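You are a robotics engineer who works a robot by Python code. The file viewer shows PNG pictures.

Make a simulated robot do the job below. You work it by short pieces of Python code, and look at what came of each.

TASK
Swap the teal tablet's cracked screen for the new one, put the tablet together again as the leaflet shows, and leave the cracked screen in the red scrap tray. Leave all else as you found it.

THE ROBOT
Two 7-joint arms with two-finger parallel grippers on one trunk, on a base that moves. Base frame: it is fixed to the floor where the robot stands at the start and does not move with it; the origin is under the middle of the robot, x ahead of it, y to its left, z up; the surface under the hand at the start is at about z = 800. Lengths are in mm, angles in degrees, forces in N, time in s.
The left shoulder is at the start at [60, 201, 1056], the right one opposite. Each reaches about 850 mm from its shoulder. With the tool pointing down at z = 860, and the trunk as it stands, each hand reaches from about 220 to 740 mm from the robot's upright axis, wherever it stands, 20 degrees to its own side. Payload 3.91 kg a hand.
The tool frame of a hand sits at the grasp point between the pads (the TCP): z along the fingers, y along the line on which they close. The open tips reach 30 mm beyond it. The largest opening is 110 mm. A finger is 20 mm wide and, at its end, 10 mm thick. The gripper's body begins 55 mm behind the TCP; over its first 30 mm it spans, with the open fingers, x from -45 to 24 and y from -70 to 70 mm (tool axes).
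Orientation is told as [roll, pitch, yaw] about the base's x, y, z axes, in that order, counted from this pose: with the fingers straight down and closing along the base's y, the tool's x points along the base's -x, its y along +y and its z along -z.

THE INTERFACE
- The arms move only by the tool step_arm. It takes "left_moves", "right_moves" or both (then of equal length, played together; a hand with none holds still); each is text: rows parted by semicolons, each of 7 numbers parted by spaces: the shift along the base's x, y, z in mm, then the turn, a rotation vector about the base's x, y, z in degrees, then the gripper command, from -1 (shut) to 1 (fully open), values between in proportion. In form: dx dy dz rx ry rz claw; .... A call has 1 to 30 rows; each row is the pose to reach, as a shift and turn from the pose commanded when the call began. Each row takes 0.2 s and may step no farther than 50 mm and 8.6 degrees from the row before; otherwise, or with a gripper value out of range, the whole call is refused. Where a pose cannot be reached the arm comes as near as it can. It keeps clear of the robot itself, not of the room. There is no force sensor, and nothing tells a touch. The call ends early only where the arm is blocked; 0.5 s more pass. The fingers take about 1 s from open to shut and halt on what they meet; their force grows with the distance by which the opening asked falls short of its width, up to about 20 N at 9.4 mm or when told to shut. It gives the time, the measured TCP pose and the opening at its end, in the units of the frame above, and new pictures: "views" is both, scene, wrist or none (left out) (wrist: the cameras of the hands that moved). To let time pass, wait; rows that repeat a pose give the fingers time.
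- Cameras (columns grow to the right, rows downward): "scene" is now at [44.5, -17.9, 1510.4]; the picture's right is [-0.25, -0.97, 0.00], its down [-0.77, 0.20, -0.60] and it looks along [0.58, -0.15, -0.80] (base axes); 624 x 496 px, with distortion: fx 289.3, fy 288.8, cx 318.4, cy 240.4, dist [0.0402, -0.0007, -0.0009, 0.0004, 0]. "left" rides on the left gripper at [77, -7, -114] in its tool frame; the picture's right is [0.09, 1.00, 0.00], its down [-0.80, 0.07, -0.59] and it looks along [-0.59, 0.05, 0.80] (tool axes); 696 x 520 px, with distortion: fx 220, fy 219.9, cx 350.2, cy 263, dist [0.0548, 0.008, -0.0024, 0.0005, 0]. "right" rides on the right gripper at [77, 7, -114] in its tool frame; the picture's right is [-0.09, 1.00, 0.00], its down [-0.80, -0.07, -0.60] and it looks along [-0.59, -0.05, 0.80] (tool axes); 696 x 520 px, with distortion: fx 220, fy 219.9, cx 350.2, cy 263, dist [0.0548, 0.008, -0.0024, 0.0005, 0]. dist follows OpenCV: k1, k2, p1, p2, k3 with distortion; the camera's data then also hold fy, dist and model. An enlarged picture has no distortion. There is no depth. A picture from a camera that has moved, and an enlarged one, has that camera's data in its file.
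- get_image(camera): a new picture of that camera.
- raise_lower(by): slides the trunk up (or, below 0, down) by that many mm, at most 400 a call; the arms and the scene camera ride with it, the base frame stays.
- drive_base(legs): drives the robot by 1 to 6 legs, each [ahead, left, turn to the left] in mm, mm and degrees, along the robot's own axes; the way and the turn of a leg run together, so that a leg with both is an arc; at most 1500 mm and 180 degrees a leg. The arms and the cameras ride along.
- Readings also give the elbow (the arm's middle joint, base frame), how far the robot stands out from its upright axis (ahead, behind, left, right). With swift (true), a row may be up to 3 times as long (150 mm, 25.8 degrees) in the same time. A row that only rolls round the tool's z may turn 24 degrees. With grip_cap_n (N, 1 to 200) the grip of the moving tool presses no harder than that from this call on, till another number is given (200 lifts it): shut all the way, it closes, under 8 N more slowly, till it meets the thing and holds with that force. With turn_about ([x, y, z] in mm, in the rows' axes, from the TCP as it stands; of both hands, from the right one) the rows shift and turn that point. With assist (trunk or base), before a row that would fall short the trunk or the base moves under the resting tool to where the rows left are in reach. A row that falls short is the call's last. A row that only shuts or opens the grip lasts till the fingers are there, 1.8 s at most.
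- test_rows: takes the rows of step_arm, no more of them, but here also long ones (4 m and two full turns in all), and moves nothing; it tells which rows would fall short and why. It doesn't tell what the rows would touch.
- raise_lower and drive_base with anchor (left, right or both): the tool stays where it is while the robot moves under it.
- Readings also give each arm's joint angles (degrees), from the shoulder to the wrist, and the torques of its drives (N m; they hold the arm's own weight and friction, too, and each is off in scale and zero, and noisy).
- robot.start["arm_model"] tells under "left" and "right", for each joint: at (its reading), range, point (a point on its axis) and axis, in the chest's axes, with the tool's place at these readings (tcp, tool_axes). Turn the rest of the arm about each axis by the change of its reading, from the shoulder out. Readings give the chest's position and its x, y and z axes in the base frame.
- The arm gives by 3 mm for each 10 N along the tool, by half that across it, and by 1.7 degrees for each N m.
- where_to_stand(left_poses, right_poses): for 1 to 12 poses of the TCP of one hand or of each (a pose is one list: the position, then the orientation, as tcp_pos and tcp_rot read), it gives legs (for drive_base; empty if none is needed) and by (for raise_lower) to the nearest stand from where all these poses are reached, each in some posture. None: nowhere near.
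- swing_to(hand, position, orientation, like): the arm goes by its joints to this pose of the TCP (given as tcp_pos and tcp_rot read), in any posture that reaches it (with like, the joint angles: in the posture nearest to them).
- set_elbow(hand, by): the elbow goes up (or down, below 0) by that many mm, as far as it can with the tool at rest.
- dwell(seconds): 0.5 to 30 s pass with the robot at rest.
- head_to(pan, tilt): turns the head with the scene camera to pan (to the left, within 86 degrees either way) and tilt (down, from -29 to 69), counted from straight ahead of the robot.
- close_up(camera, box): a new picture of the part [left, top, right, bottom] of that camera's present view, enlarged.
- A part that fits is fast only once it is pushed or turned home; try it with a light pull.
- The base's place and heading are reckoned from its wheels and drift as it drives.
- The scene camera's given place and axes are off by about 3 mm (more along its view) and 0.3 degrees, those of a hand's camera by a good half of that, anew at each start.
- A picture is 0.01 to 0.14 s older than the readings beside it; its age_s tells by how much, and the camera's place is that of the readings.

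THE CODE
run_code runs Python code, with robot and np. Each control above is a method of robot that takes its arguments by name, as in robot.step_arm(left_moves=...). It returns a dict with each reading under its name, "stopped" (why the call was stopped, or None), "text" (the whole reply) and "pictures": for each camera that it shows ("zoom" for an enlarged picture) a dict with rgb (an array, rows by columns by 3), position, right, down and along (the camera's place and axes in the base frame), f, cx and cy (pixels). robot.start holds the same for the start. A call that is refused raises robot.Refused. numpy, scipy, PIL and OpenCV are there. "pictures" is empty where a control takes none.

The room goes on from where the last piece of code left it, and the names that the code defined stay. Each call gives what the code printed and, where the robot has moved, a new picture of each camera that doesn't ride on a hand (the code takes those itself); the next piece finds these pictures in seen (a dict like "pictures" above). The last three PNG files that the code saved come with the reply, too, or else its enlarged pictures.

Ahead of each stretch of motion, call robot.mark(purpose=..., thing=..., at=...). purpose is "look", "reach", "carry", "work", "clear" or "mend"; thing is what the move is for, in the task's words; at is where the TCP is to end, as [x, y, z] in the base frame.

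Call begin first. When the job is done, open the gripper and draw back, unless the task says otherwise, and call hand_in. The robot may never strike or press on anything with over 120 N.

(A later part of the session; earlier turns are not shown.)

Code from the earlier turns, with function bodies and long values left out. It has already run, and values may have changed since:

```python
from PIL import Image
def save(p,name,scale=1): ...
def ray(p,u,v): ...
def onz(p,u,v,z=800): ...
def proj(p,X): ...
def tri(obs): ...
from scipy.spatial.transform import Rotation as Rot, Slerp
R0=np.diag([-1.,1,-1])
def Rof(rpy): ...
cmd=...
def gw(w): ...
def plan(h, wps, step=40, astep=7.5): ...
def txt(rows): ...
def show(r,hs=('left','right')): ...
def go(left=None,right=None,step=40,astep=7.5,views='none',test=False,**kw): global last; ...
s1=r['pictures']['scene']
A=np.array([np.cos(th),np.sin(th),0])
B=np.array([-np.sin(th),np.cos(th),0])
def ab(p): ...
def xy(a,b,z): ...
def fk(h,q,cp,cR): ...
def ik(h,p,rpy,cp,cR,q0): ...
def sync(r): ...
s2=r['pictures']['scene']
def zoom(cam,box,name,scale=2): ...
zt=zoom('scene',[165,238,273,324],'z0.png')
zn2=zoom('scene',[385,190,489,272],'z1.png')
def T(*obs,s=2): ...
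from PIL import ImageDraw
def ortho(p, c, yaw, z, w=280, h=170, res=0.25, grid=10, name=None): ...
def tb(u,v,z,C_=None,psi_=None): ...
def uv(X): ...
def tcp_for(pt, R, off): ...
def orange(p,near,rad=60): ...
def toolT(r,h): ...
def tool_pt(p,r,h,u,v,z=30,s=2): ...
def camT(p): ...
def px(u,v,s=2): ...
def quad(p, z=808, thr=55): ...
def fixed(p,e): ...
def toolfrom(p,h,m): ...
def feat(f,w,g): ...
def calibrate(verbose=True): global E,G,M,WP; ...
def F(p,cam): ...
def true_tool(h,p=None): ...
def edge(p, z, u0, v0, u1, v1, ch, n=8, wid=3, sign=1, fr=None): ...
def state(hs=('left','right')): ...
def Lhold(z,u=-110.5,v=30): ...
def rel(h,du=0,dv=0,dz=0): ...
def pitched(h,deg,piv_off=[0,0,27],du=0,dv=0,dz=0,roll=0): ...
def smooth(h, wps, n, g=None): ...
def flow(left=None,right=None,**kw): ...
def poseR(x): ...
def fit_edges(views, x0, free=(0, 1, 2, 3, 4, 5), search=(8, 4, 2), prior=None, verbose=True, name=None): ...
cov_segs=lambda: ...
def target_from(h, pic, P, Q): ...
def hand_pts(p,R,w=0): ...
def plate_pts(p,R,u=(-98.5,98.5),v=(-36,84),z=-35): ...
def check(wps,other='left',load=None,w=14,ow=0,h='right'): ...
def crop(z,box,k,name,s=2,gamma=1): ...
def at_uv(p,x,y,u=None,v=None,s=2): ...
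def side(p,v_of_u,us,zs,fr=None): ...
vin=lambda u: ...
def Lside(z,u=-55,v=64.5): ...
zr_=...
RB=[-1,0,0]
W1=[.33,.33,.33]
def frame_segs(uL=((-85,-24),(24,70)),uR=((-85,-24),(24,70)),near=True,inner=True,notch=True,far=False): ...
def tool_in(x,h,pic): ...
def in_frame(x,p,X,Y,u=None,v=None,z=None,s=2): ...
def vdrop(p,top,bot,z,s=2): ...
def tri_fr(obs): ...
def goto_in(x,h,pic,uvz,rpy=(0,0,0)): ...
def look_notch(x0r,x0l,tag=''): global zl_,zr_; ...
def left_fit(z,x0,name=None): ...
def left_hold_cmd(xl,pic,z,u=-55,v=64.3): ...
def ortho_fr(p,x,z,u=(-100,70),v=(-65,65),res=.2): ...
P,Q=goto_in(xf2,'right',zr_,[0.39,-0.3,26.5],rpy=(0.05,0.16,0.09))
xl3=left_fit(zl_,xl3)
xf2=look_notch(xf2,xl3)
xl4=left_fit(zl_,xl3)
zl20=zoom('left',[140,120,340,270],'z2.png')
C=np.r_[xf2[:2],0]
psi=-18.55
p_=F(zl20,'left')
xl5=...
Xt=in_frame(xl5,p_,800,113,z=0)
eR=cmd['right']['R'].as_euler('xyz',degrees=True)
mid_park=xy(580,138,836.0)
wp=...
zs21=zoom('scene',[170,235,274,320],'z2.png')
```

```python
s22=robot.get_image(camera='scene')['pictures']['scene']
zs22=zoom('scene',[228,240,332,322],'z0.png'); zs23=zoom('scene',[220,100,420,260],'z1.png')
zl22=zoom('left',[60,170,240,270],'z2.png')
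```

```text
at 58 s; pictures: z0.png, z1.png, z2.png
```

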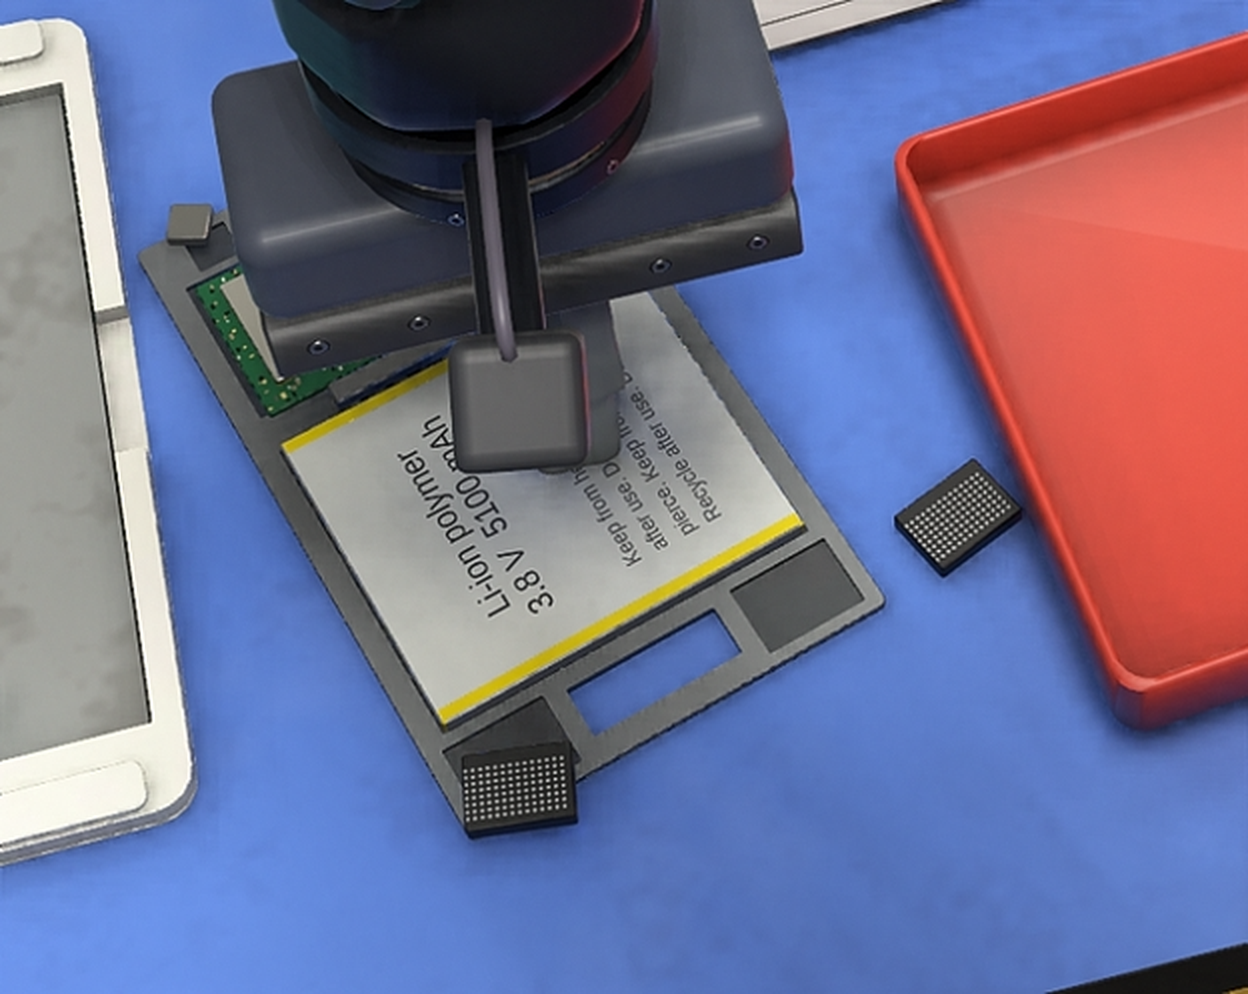

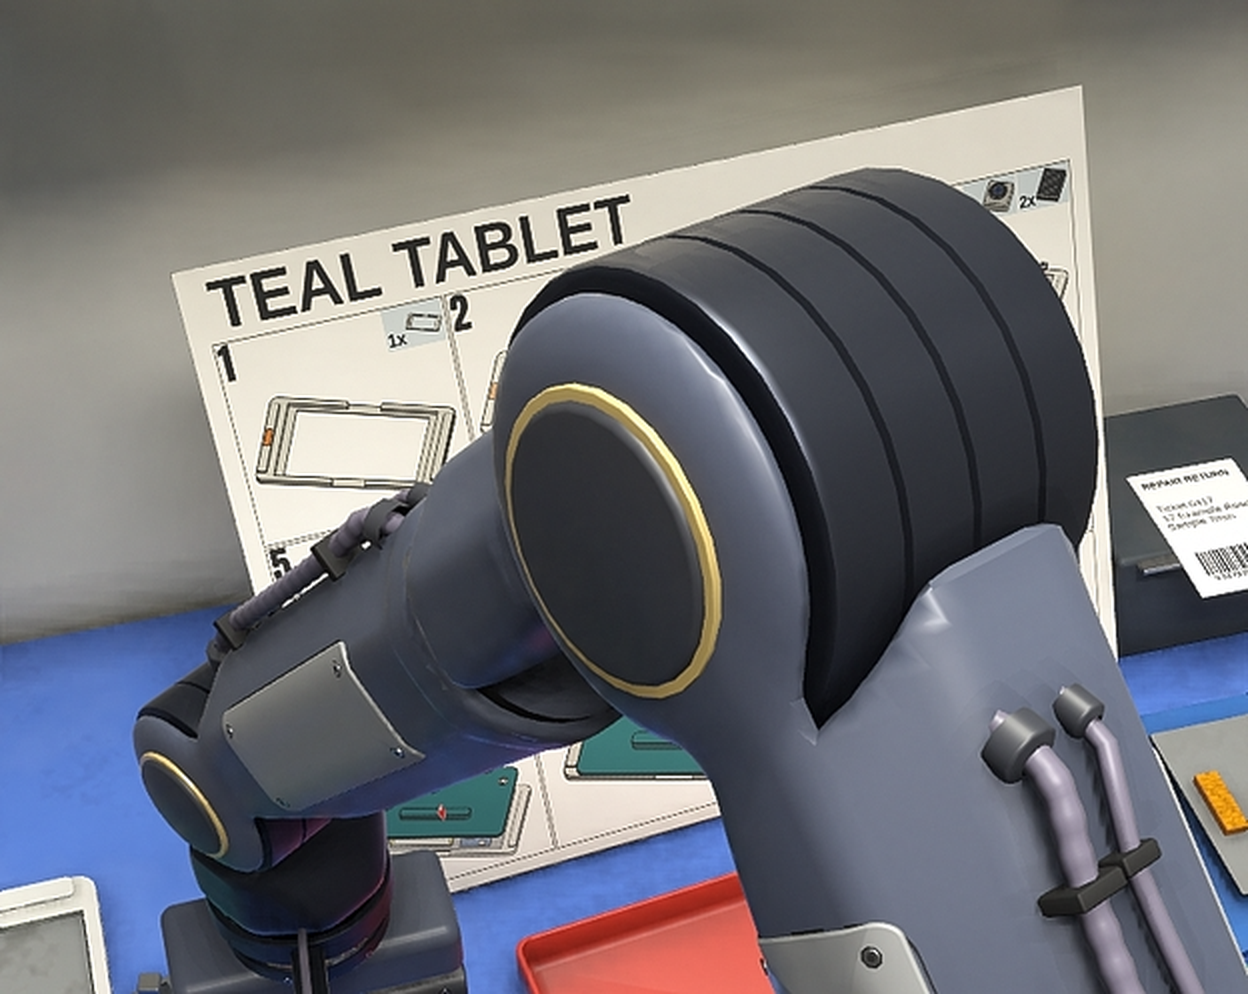

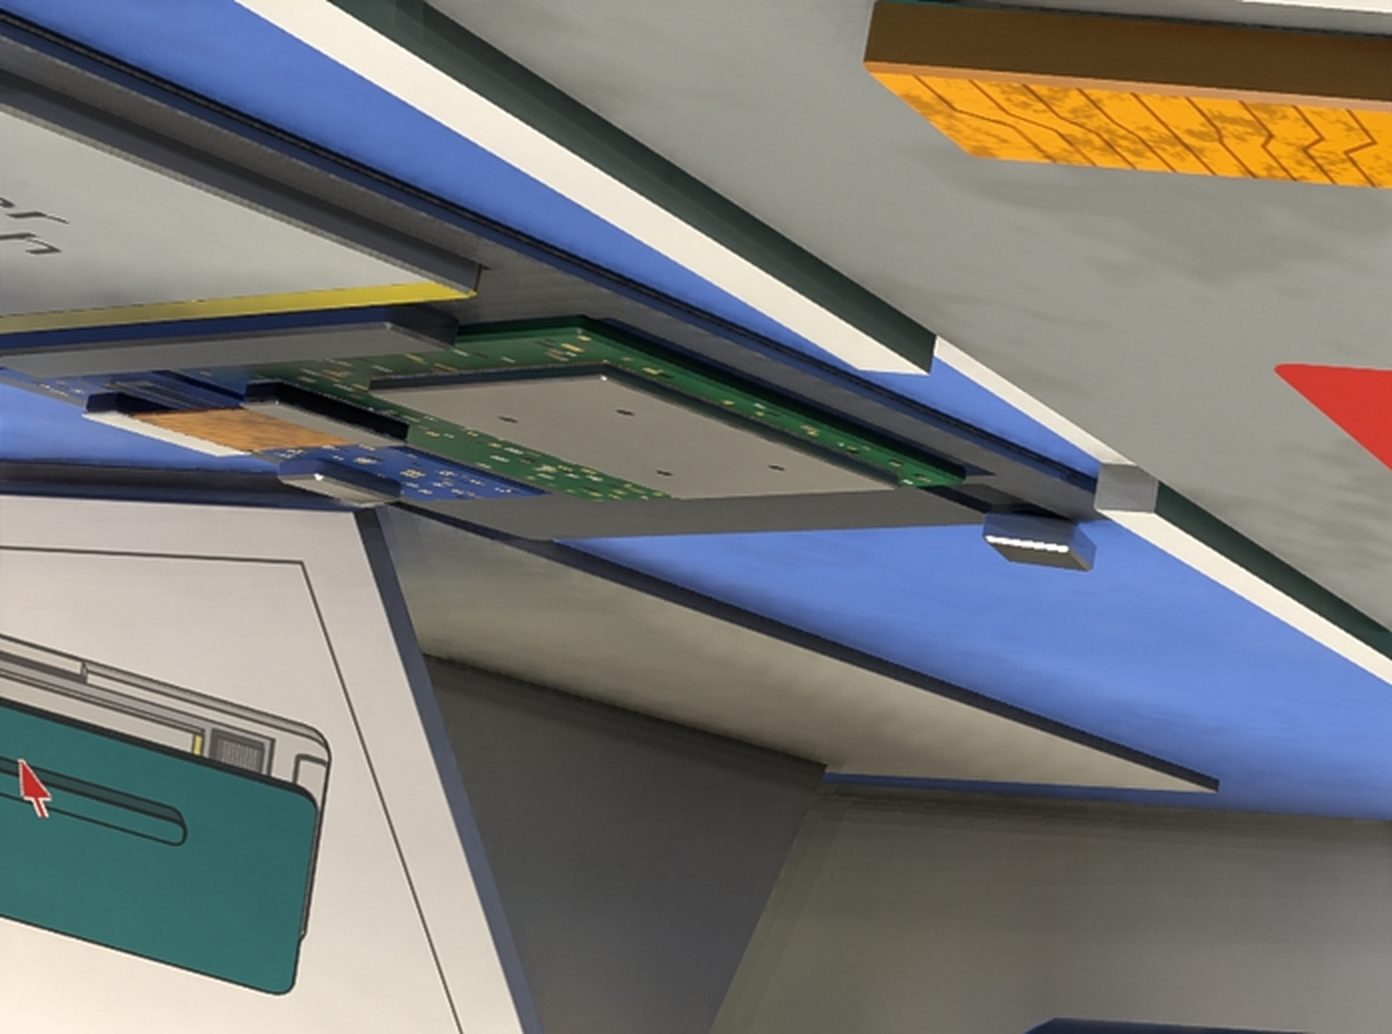

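```python
def abf(a,b,z): return xy(a,b,z)
W=[]
for z in (zs21,zs22): W.append(ortho(F(z,'scene'),xy(590,200,0),-19.4-90,802,w=340,h=280,res=.25))
im=np.where(W[1].sum(2,keepdims=True)>0,W[1],W[0]); I=Image.fromarray(im); D=ImageDraw.Draw(I,'RGBA')
for b in range(40,370,20): x=(370-b)/.25; D.line([x,0,x,I.height],fill=(255,255,0,60)); D.text((x+2,2),str(b),fill=(255,255,0))
for a in range(460,730,20): y=(730-a)/.25; D.line([0,y,I.width,y],fill=(255,255,0,60)); D.text((2,y+1),str(a),fill=(255,255,0))
I.save('z0.png')
# leaflet, before and now
s2F=F(s2,'scene'); z23=F(zs23,'scene')
print('old bottom corners',ab(onz(F(zt,'scene'),*px(1057,118),801)),ab(onz(F(zn2,'scene'),*px(38,358),801)))
print('old top',tri([(F(s1,'scene'),278.5,112),(s2F,231,143)])[0]@np.c_[A,B,[0,0,1]], tri([(F(s1,'scene'),428,116.5),(s2F,384,119.5)])[0]@np.c_[A,B,[0,0,1]])
for z in (1090,1100,1110):
    print(z,'old',ab(onz(s2F,231,143,z)),ab(onz(s2F,384,119.5,z)),'new',ab(onz(z23,*px(172,273),z)),ab(onz(z23,*px(1081,86),z)))
print('new bottom edge',ab(onz(z23,*px(455,893),801)),ab(onz(z23,*px(718,818),801)), ab(onz(F(zl22,'left'),*px(372,482),801)))
```

```text
old bottom corners [689.99 173.08 801.  ] [ 691.2  -250.61  801.  ]
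old top [ 798.6   171.56 1088.3 ] [ 796.47 -225.89 1090.88]
1090 old [ 799.61  170.75 1090.  ] [ 796.62 -225.9  1090.  ] new [ 785.29  135.09 1090.  ] [ 816.63 -261.46 1090.  ]
1100 old [ 784.21  169.77 1100.  ] [ 781.3  -217.45 1100.  ] new [ 770.25  134.99 1100.  ] [ 800.85 -252.13 1100.  ]
1110 old [ 768.82  168.78 1110.  ] [ 765.97 -208.99 1110.  ] new [ 755.22  134.89 1110.  ] [ 785.08 -242.8  1110.  ]
new bottom edge [677.26  67.15 801.  ] [687.99 -70.32 801.  ] [662.95 129.98 801.  ]
at 58 s; pictures: z0.png
```

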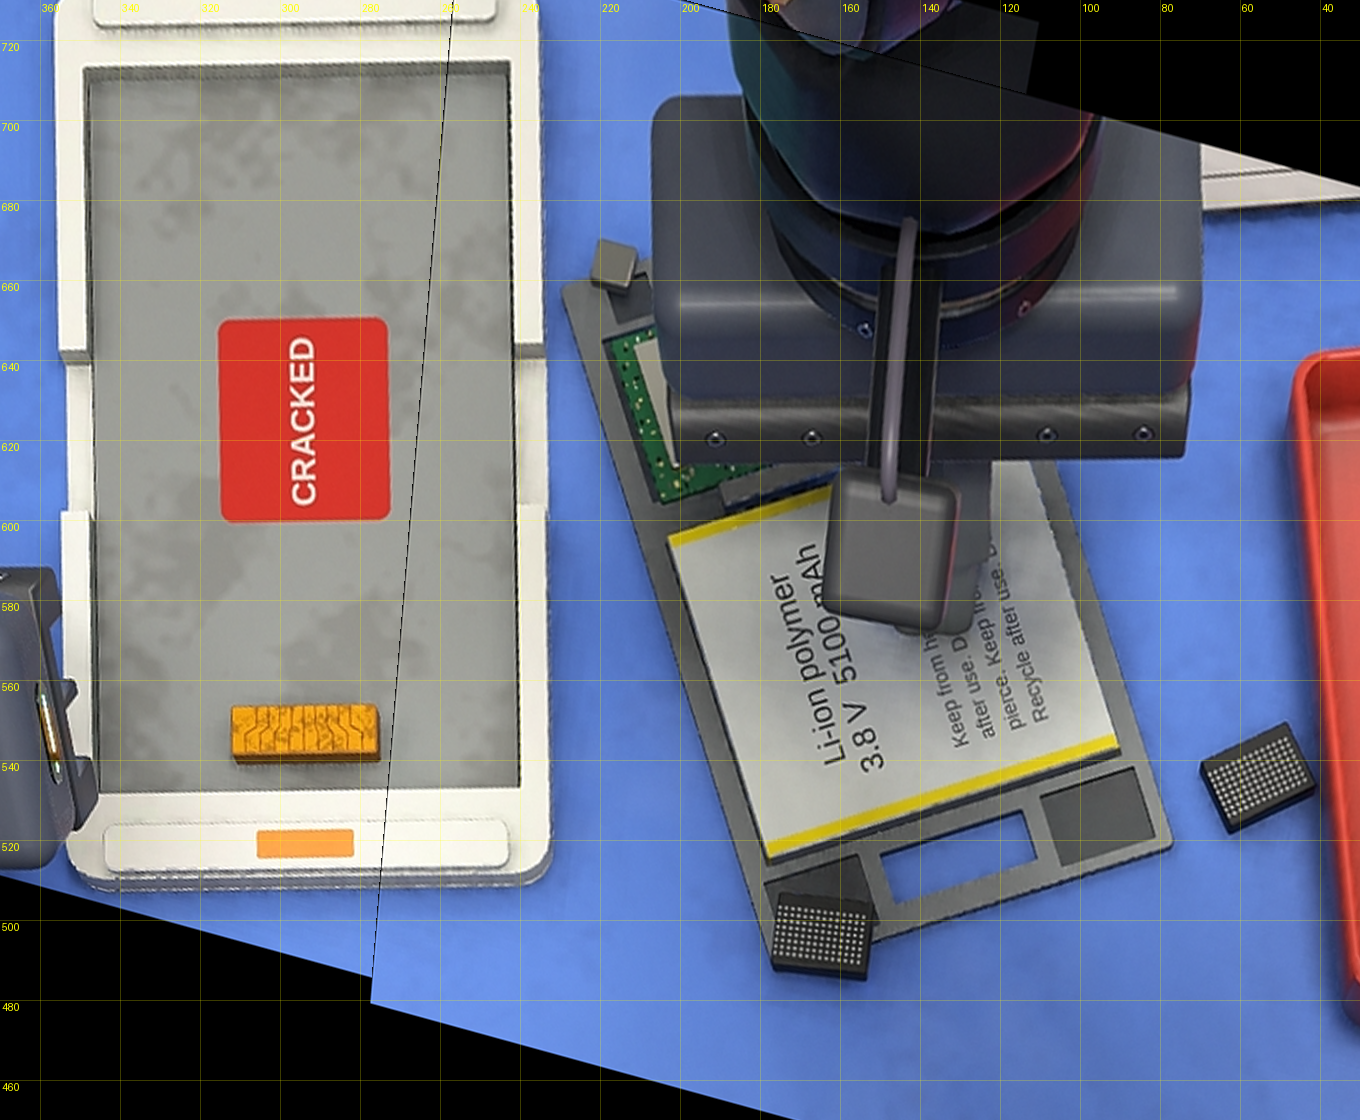

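```python
from scipy.spatial import cKDTree
def quad_pts(P00,P10,P01,P11,step=4):
    n=int(np.linalg.norm(P10-P00)/step)+2; m=int(np.linalg.norm(P01-P00)/step)+2
    s,t=np.meshgrid(np.linspace(0,1,n),np.linspace(0,1,m)); s=s.reshape(-1,1); t=t.reshape(-1,1)
    return P00*(1-s)*(1-t)+P10*s*(1-t)+P01*(1-s)*t+P11*s*t
def leaflet_cloud(bl,br,tl,tr): return quad_pts(xy(*bl,800),xy(*br,800),xy(*tl,1090),xy(*tr,1090))
OBST={'leaflet':leaflet_cloud((671,130),(704,-295),(785,137),(817,-263))}
# tray rim and printer
zt2=F(s2,'scene'); rim=[ab(onz(zt2,u,v,822)) for u,v in [(302.5,253),(374,230),(400,268),(322,296)]]; print(rim)
OBST['tray']=np.vstack([quad_pts(xy(*rim[i][:2],800),xy(*rim[(i+1)%4][:2],800),xy(*rim[i][:2],825),xy(*rim[(i+1)%4][:2],825)) for i in range(4)])
OBST['printer']=np.vstack([quad_pts(xy(735,-295,800),xy(735,-415,800),xy(735,-295,885),xy(735,-415,885)),quad_pts(xy(700,-325,880),xy(700,-400,880),xy(860,-295,885),xy(860,-415,885))])
OBST['shelf']=quad_pts(xy(665,370,1295),xy(665,-600,1295),xy(900,370,1295),xy(900,-600,1295),10)
def hand_pts(p,R,w=0):
    pts=[]
    for z in (-55,-70,-85,-105):
        for x in (-24,0,24):
            for y in np.linspace(-72,72,13): pts.append([x,y,z])
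        if z<-55: pts+=[[-45,-18,z],[-45,0,z],[-45,18,z]]
    for z in np.linspace(-55,30,18):
        for x in (-10,0,10):
            for s in (-1,1): pts+=[[x,s*w/2,z],[x,s*(w/2+(10 if z>5 else 15 if z>-35 else 22)),z]]
    for x in (62,80,98):
        for y in (-23,0,23):
            for z in (-103,-122,-142): pts.append([x,y,z])
    for z in (-130,-160,-185,-205,-245):
        for a in range(0,360,20): pts.append([48*np.cos(np.radians(a)),48*np.sin(np.radians(a)),z])
    return p+np.array(pts)@(R.as_matrix()@R0).T
def plate_pts(p,R,u=(-98.5,98.5),v=(-36,84),z=-35):
    e=[[a,b,z] for a in np.linspace(*u,41) for b in v]+[[a,b,z] for a in u for b in np.linspace(*v,25)]
    return p+R.apply(e)
def clearance(left=None,right=None,load={},skip=()):
    paths={h:[(cmd[h]['p'],cmd[h]['R'],cmd[h]['g'])]+(smooth(h,w,None) if w else []) for h,w in (('left',left),('right',right))}
    n=max(len(v) for v in paths.values()); trees={k:cKDTree(v) for k,v in OBST.items() if k not in skip}; out={}
    for i in np.arange(0,n-1+1e-6,.25):
        Pts={}
        for h,v in paths.items():
            a=v[min(int(i),len(v)-1)];b=v[min(int(i)+1,len(v)-1)];t=i-int(i)
            p=a[0]*(1-t)+b[0]*t; R=Rot.from_rotvec((b[1]*a[1].inv()).as_rotvec()*t)*a[1]; w=(a[2]*(1-t)+b[2]*t+1)*55
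            L=load.get(h); 
            if L: w=L.get('w',w)
            Pts[h]=hand_pts(p,R,w) if not L else np.r_[hand_pts(p,R,w),plate_pts(p,R,L['u'],L['v'],L['z'])]
            if len(v)>1:
                for k,T_ in trees.items(): d=T_.query(Pts[h])[0].min(); out[h,k]=min(out.get((h,k),(999,0)),(round(float(d),1),float(i)))
        d=cKDTree(Pts['left']).query(Pts['right'])[0].min(); out['hands']=min(out.get('hands',(999,0)),(round(float(d),1),float(i)))
    return out
def safe(left=None,right=None,load={},margin=12,skip=(),**kw):
    c=clearance(left,right,load,skip); print({k:v for k,v in c.items() if v[0]<80})
    assert min(v[0] for v in c.values())>=margin,'too close: not run'
    return flow(left=left,right=right,**kw)
# frame pose now, from the scene camera
xfs=fit_edges([(F(zs21,'scene'),frame_segs(uL=((24,85),),uR=((-85,-24),(24,85)),far=True,notch=False))],np.r_[C[:2],807,0,0,psi],free=(0,1,5),search=(4,2))
C=np.r_[xfs[:2],0]; psi=xfs[5]
Spre=tb(1.5,0.6,846)
wp=[(rel('right',0,0,22),eR,gw(10),1.5),(tb(-12,-70,872),eR,gw(80),2),(tb(0,-8,862),[.2,.4,psi],1,1.5),(Spre,[.2,.4,psi],1,1.5)]
robot.mark(purpose='reach',thing='cracked screen',at=tb(0,0,832).tolist())
r=safe(right=wp); state(['right'])
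xf2=look_notch(np.r_[C[:2],808.3,0,.15,psi],None)
zr22=zoom('right',[20,60,300,300],'z2.png')
```

```text
[array([622.18,  48.38, 822.  ]), array([ 647.2 , -182.47,  822.  ]), array([ 501.21, -200.35,  822.  ]), array([476.5,  31.2, 822. ])]
fit [682.25  70.86 807.     0.     0.   -18.55] uv [  1.23   0.19 807.  ] n 138 med mm 0.08207050191869406
{('right', 'leaflet'): (75.1, 3.25), ('right', 'tray'): (68.6, 0.0), 'hands': (27.6, 7.0)}
right [683.1  70.9 845.4] [  0.1   0.4 -18.8] w 109.9 cmd [683.86  70.95 846.  ] elb [431.7, -28.4, 1200.9] 
  j [-40.4, 76.4, -9.4, 55.9, -7.4, 60.5, 40.1] tq [-7.66, -18.65, 0.68, -4.45, 0.09, 0.11, -0.01]
t 59.4 stopped None
right uvz [  1.05  -0.48 844.76] rpy [  0.11   0.32 -18.92] dev [-0.45 -1.08 -1.24] [-0.11 -0.05 -0.36] w 109.9
fit [680.44  70.19 807.94  -0.     0.18 -18.68] uv [ -1.5   -1.2  807.94] n 88 med mm 0.014597217256916099
tool in frame (array([ 2.44,  0.72, 36.84]), array([ 0.12,  0.14, -0.23]))
at 59 s; pictures: scene, z0.png, z1.png, z2.png
```

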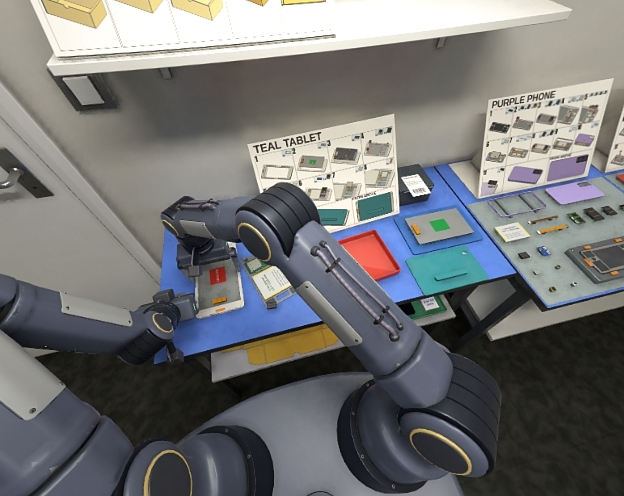

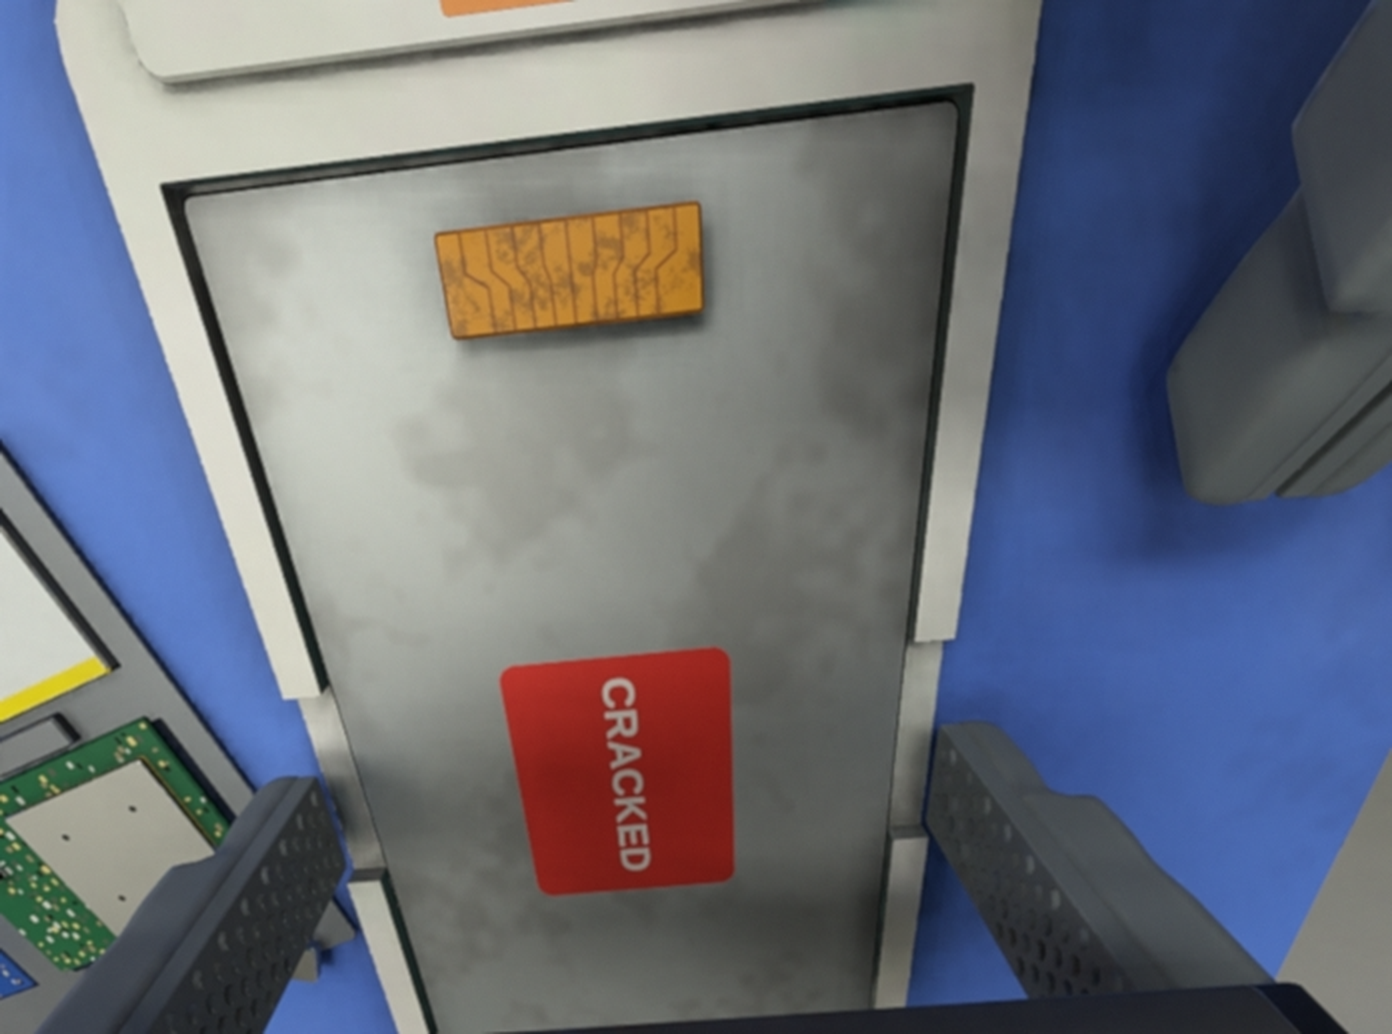

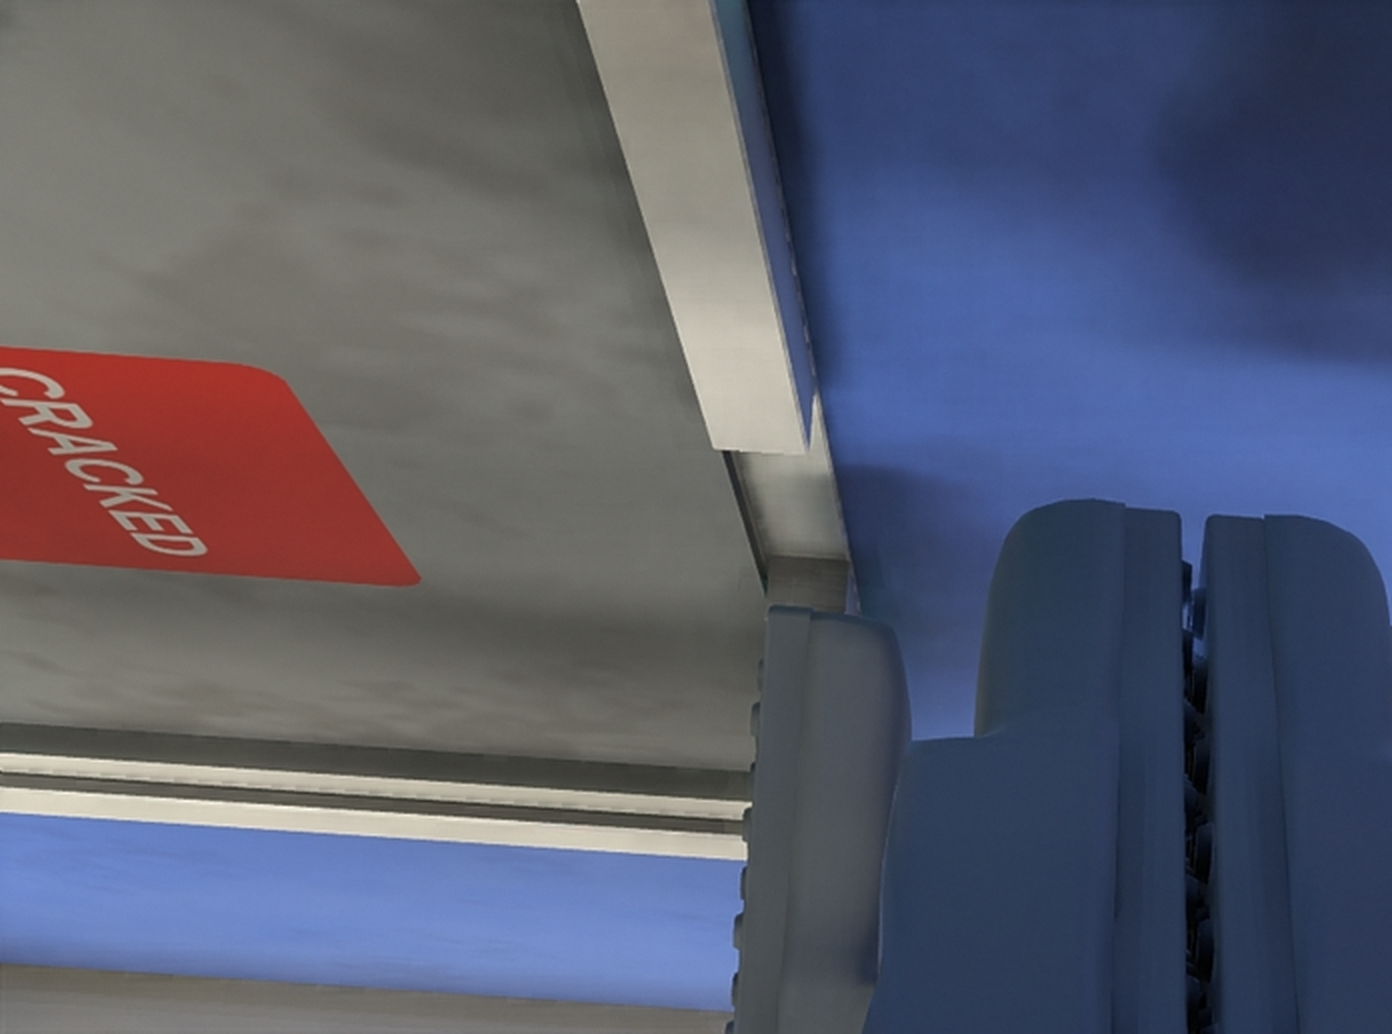

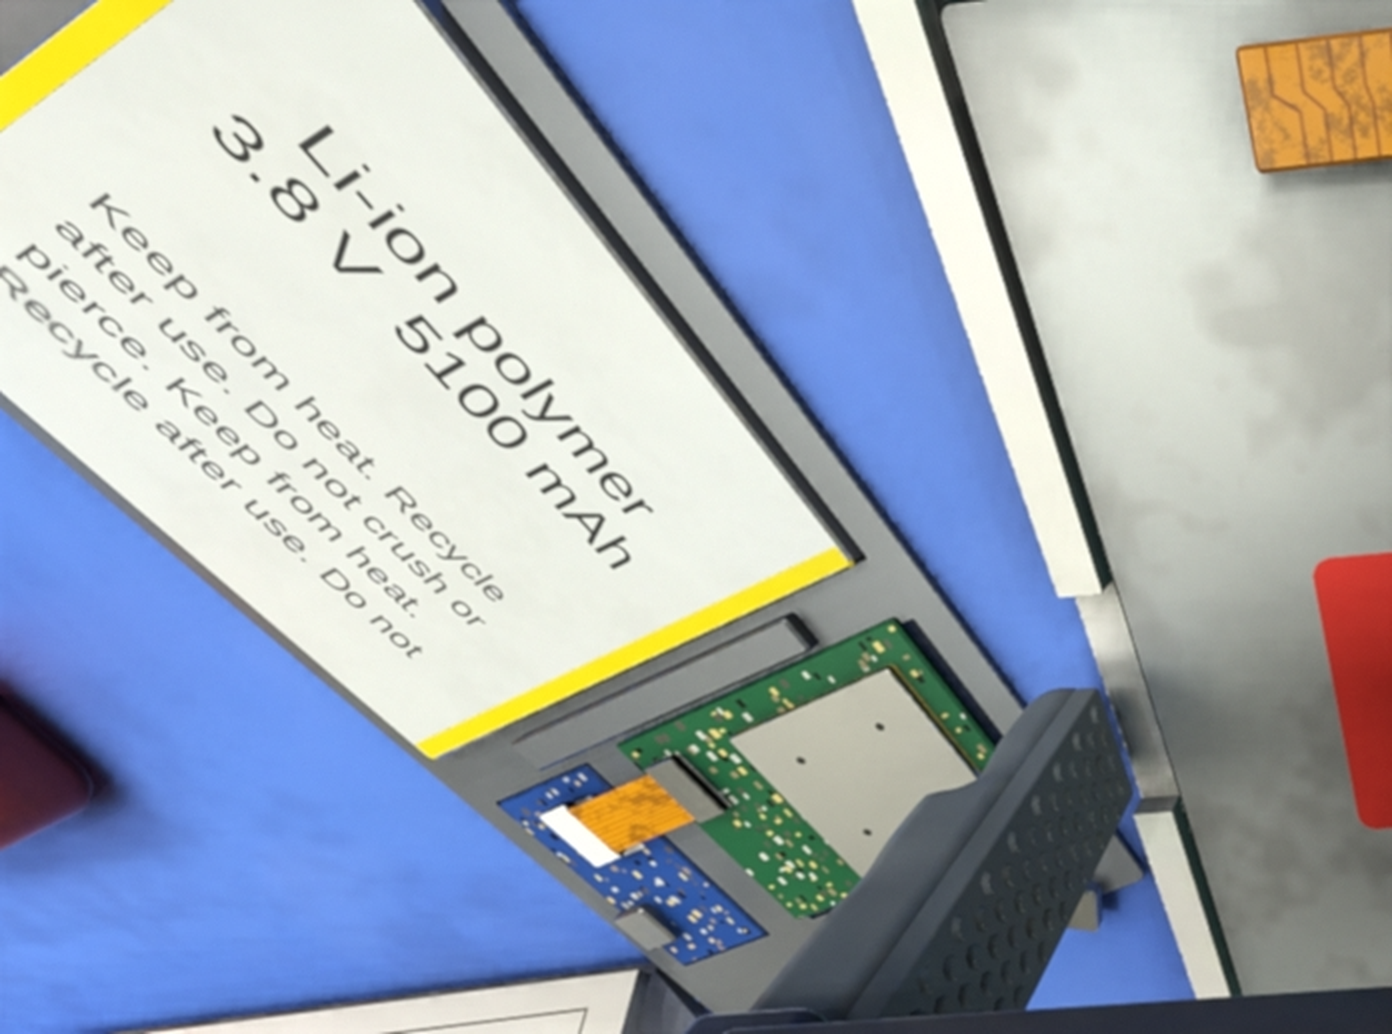

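```python
P,Q=goto_in(xf2,'right',zr_,[0,0,24.2],rpy=(0,0,0))
r=go(right=[(P+[0,0,7],Q,1,1),(P+[0,0,2.5],None,None,1),(P,None,None,2)]); state(['right']); xf2=look_notch(xf2,xl3)
xl3=left_fit(zl_,xl3); crop(zl_,[680,380,920,560],10,'z2.png',gamma=.6)
```

```text
right [679.6  69.3 831.7] [ -0.1  -0.2 -18.3] w 109.9 cmd [681.28  71.05 833.37] elb [429.9, -29.2, 1203.0] 
  j [-40.5, 76.9, -9.6, 57.4, -7.8, 58.2, 40.1] tq [-6.89, -18.18, 0.35, -5.46, 0.04, 0.27, -0.07]
t 60.6 stopped None
right uvz [ -1.48  -0.34 833.51] rpy [  0.01  -0.17 -18.32] dev [-0.5  -0.23  0.14] [-0.2  -0.39 -0.  ] w 109.9
fit [682.07  71.49 809.19   0.04   0.16 -18.59] uv [ -0.37   0.55 809.19] n 88 med mm 0.020005276091868873
tool in frame (array([-1.18, -0.88, 24.32]), array([-0.03, -0.33,  0.27]))
fit [680.78  69.78 805.05   0.04   0.22 -18.53] uv [ -1.05  -1.49 805.05] n 43 med mm 0.02332927503471589
at 61 s; pictures: scene, z0.png, z1.png, z2.png
```

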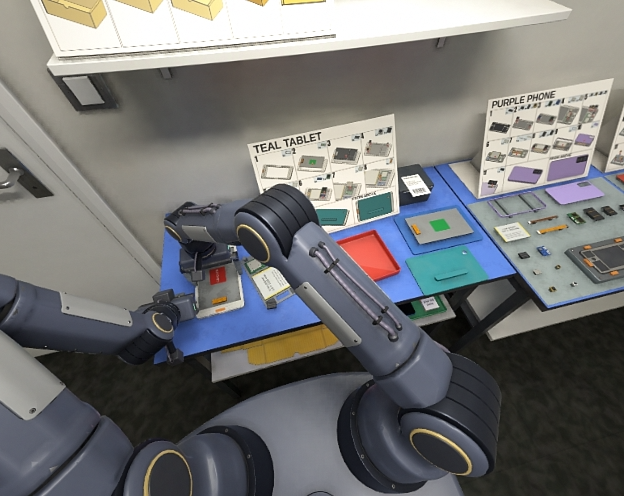

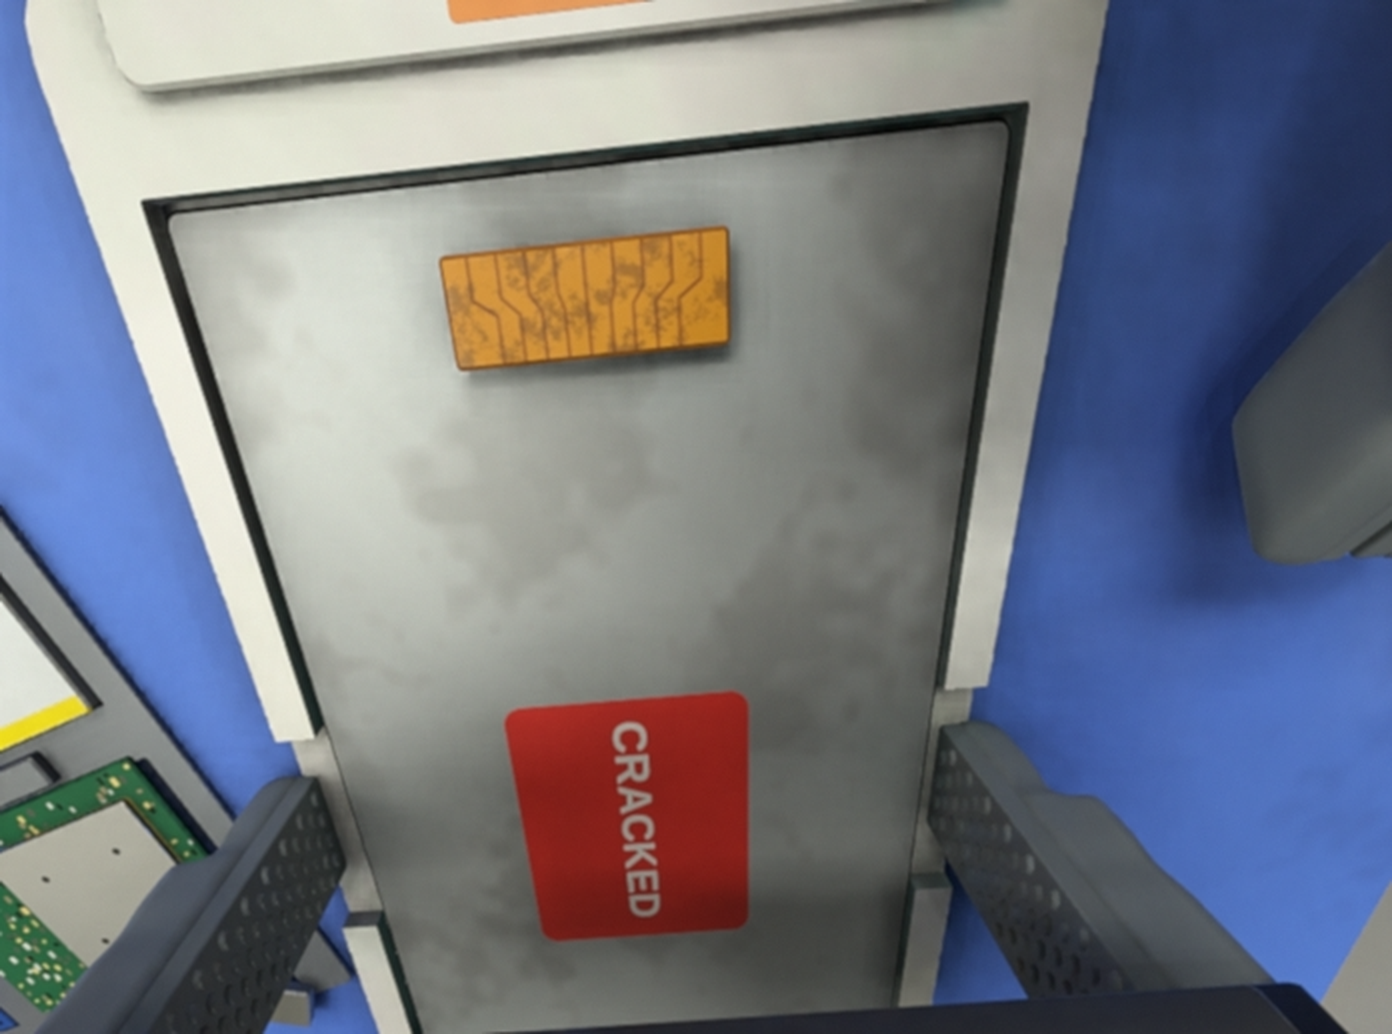

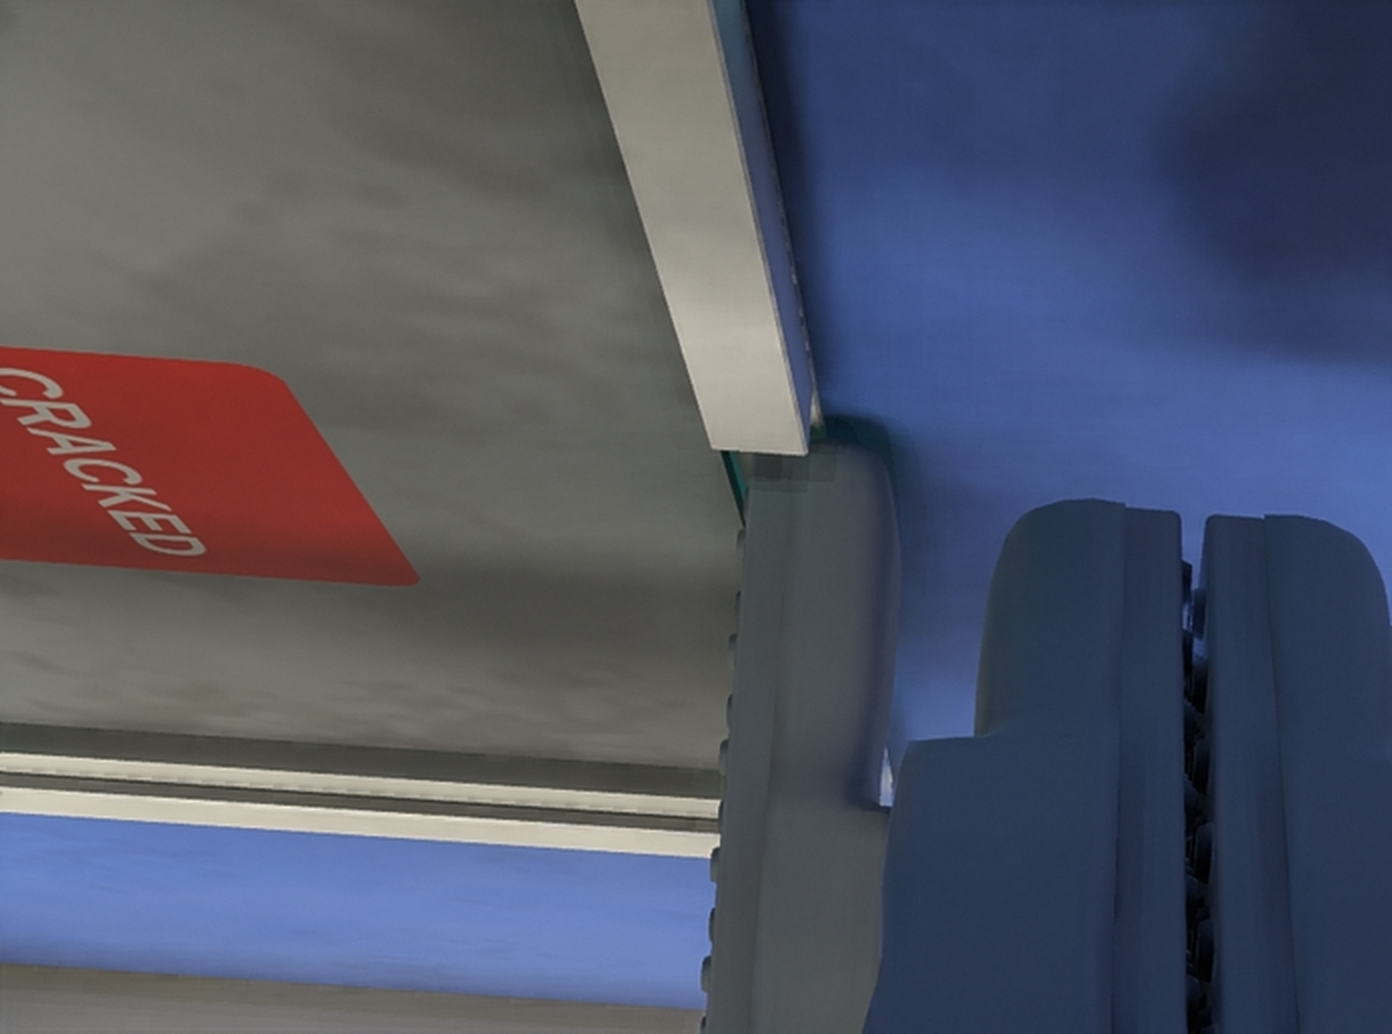

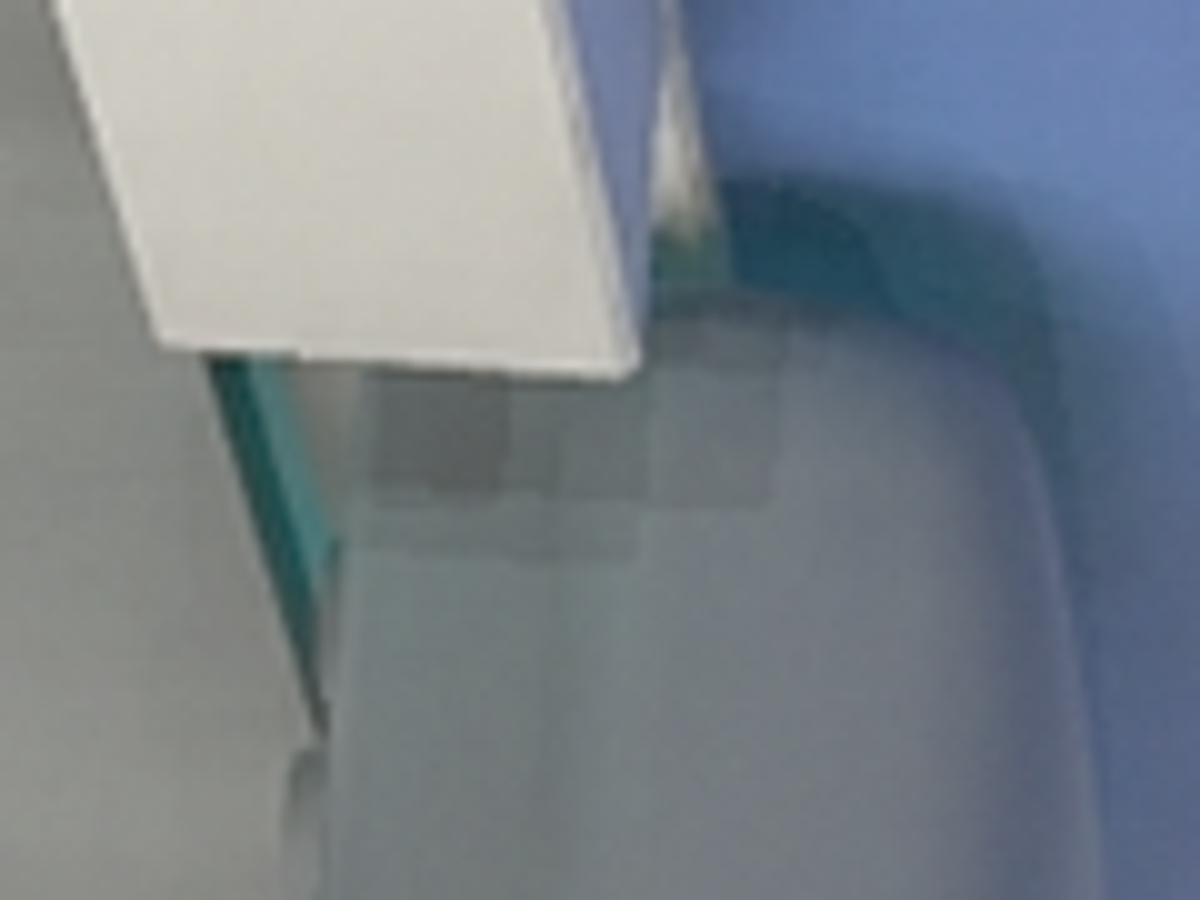

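```python
P,Q=goto_in(xf2,'right',zr_,[-0.8,-0.25,24.25],rpy=(0,-0.15,0.1))
r=go(right=[(P,Q,1,1),(None,None,-1,1)]); xf2=look_notch(xf2,xl3); zr_scr0=zr_; xf_scr0=xf2; scr_cmd=dict(cmd['right'])
assert 103<r['right_width']<106
robot.mark(purpose='work',thing='cracked screen',at=rel('right',0,0,4.5).tolist())
r=go(right=[(rel('right',0.2,0,4.5),None,None,3)]); state(['right']); xf2=look_notch(xf2,xl3)
zl20=zoom('left',[140,120,340,270],'z2.png')
```

```text
right [680.7  70.8 832.4] [ -0.2  -0.1 -18.3] w 104.2 cmd [681.84  71.53 833.3 ] elb [428.8, -26.4, 1199.0] 
  j [-40.6, 77.2, -9.6, 57.0, -7.8, 58.7, 40.1] tq [-7.01, -18.68, 0.16, -4.81, 0.02, 0.21, -0.03]
t 62.0 stopped None
fit [681.32  71.59 809.07   0.01   0.17 -18.45] uv [ -1.11   0.4  809.07] n 88 med mm 0.016379882866638443
tool in frame (array([-1.48,  0.14, 24.27]), array([-0.24, -0.2 ,  0.15]))
right [682.4  71.1 835.6] [ -0.3   0.1 -18.2] w 104.3 cmd [682.03  71.47 837.8 ] elb [427.9, -29.1, 1202.0] 
  j [-40.6, 76.8, -9.6, 56.7, -7.7, 59.4, 40.0] tq [-6.63, -18.67, 0.55, -5.22, 0.07, 0.27, -0.07]
t 62.9 stopped None
right uvz [ -0.48   0.1  837.09] rpy [ -0.32  -0.05 -18.28] dev [-0.08 -0.41 -0.72] [-0.56 -0.33  0.21] w 104.3
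fit [682.74  70.43 808.35   0.01   0.13 -18.42] uv [  0.61  -0.24 808.35] n 88 med mm 0.06385922568365764
tool in frame (array([-1.15,  0.35, 28.73]), array([-0.33, -0.18,  0.14]))
at 63 s; pictures: scene, z0.png, z1.png, z2.png
```

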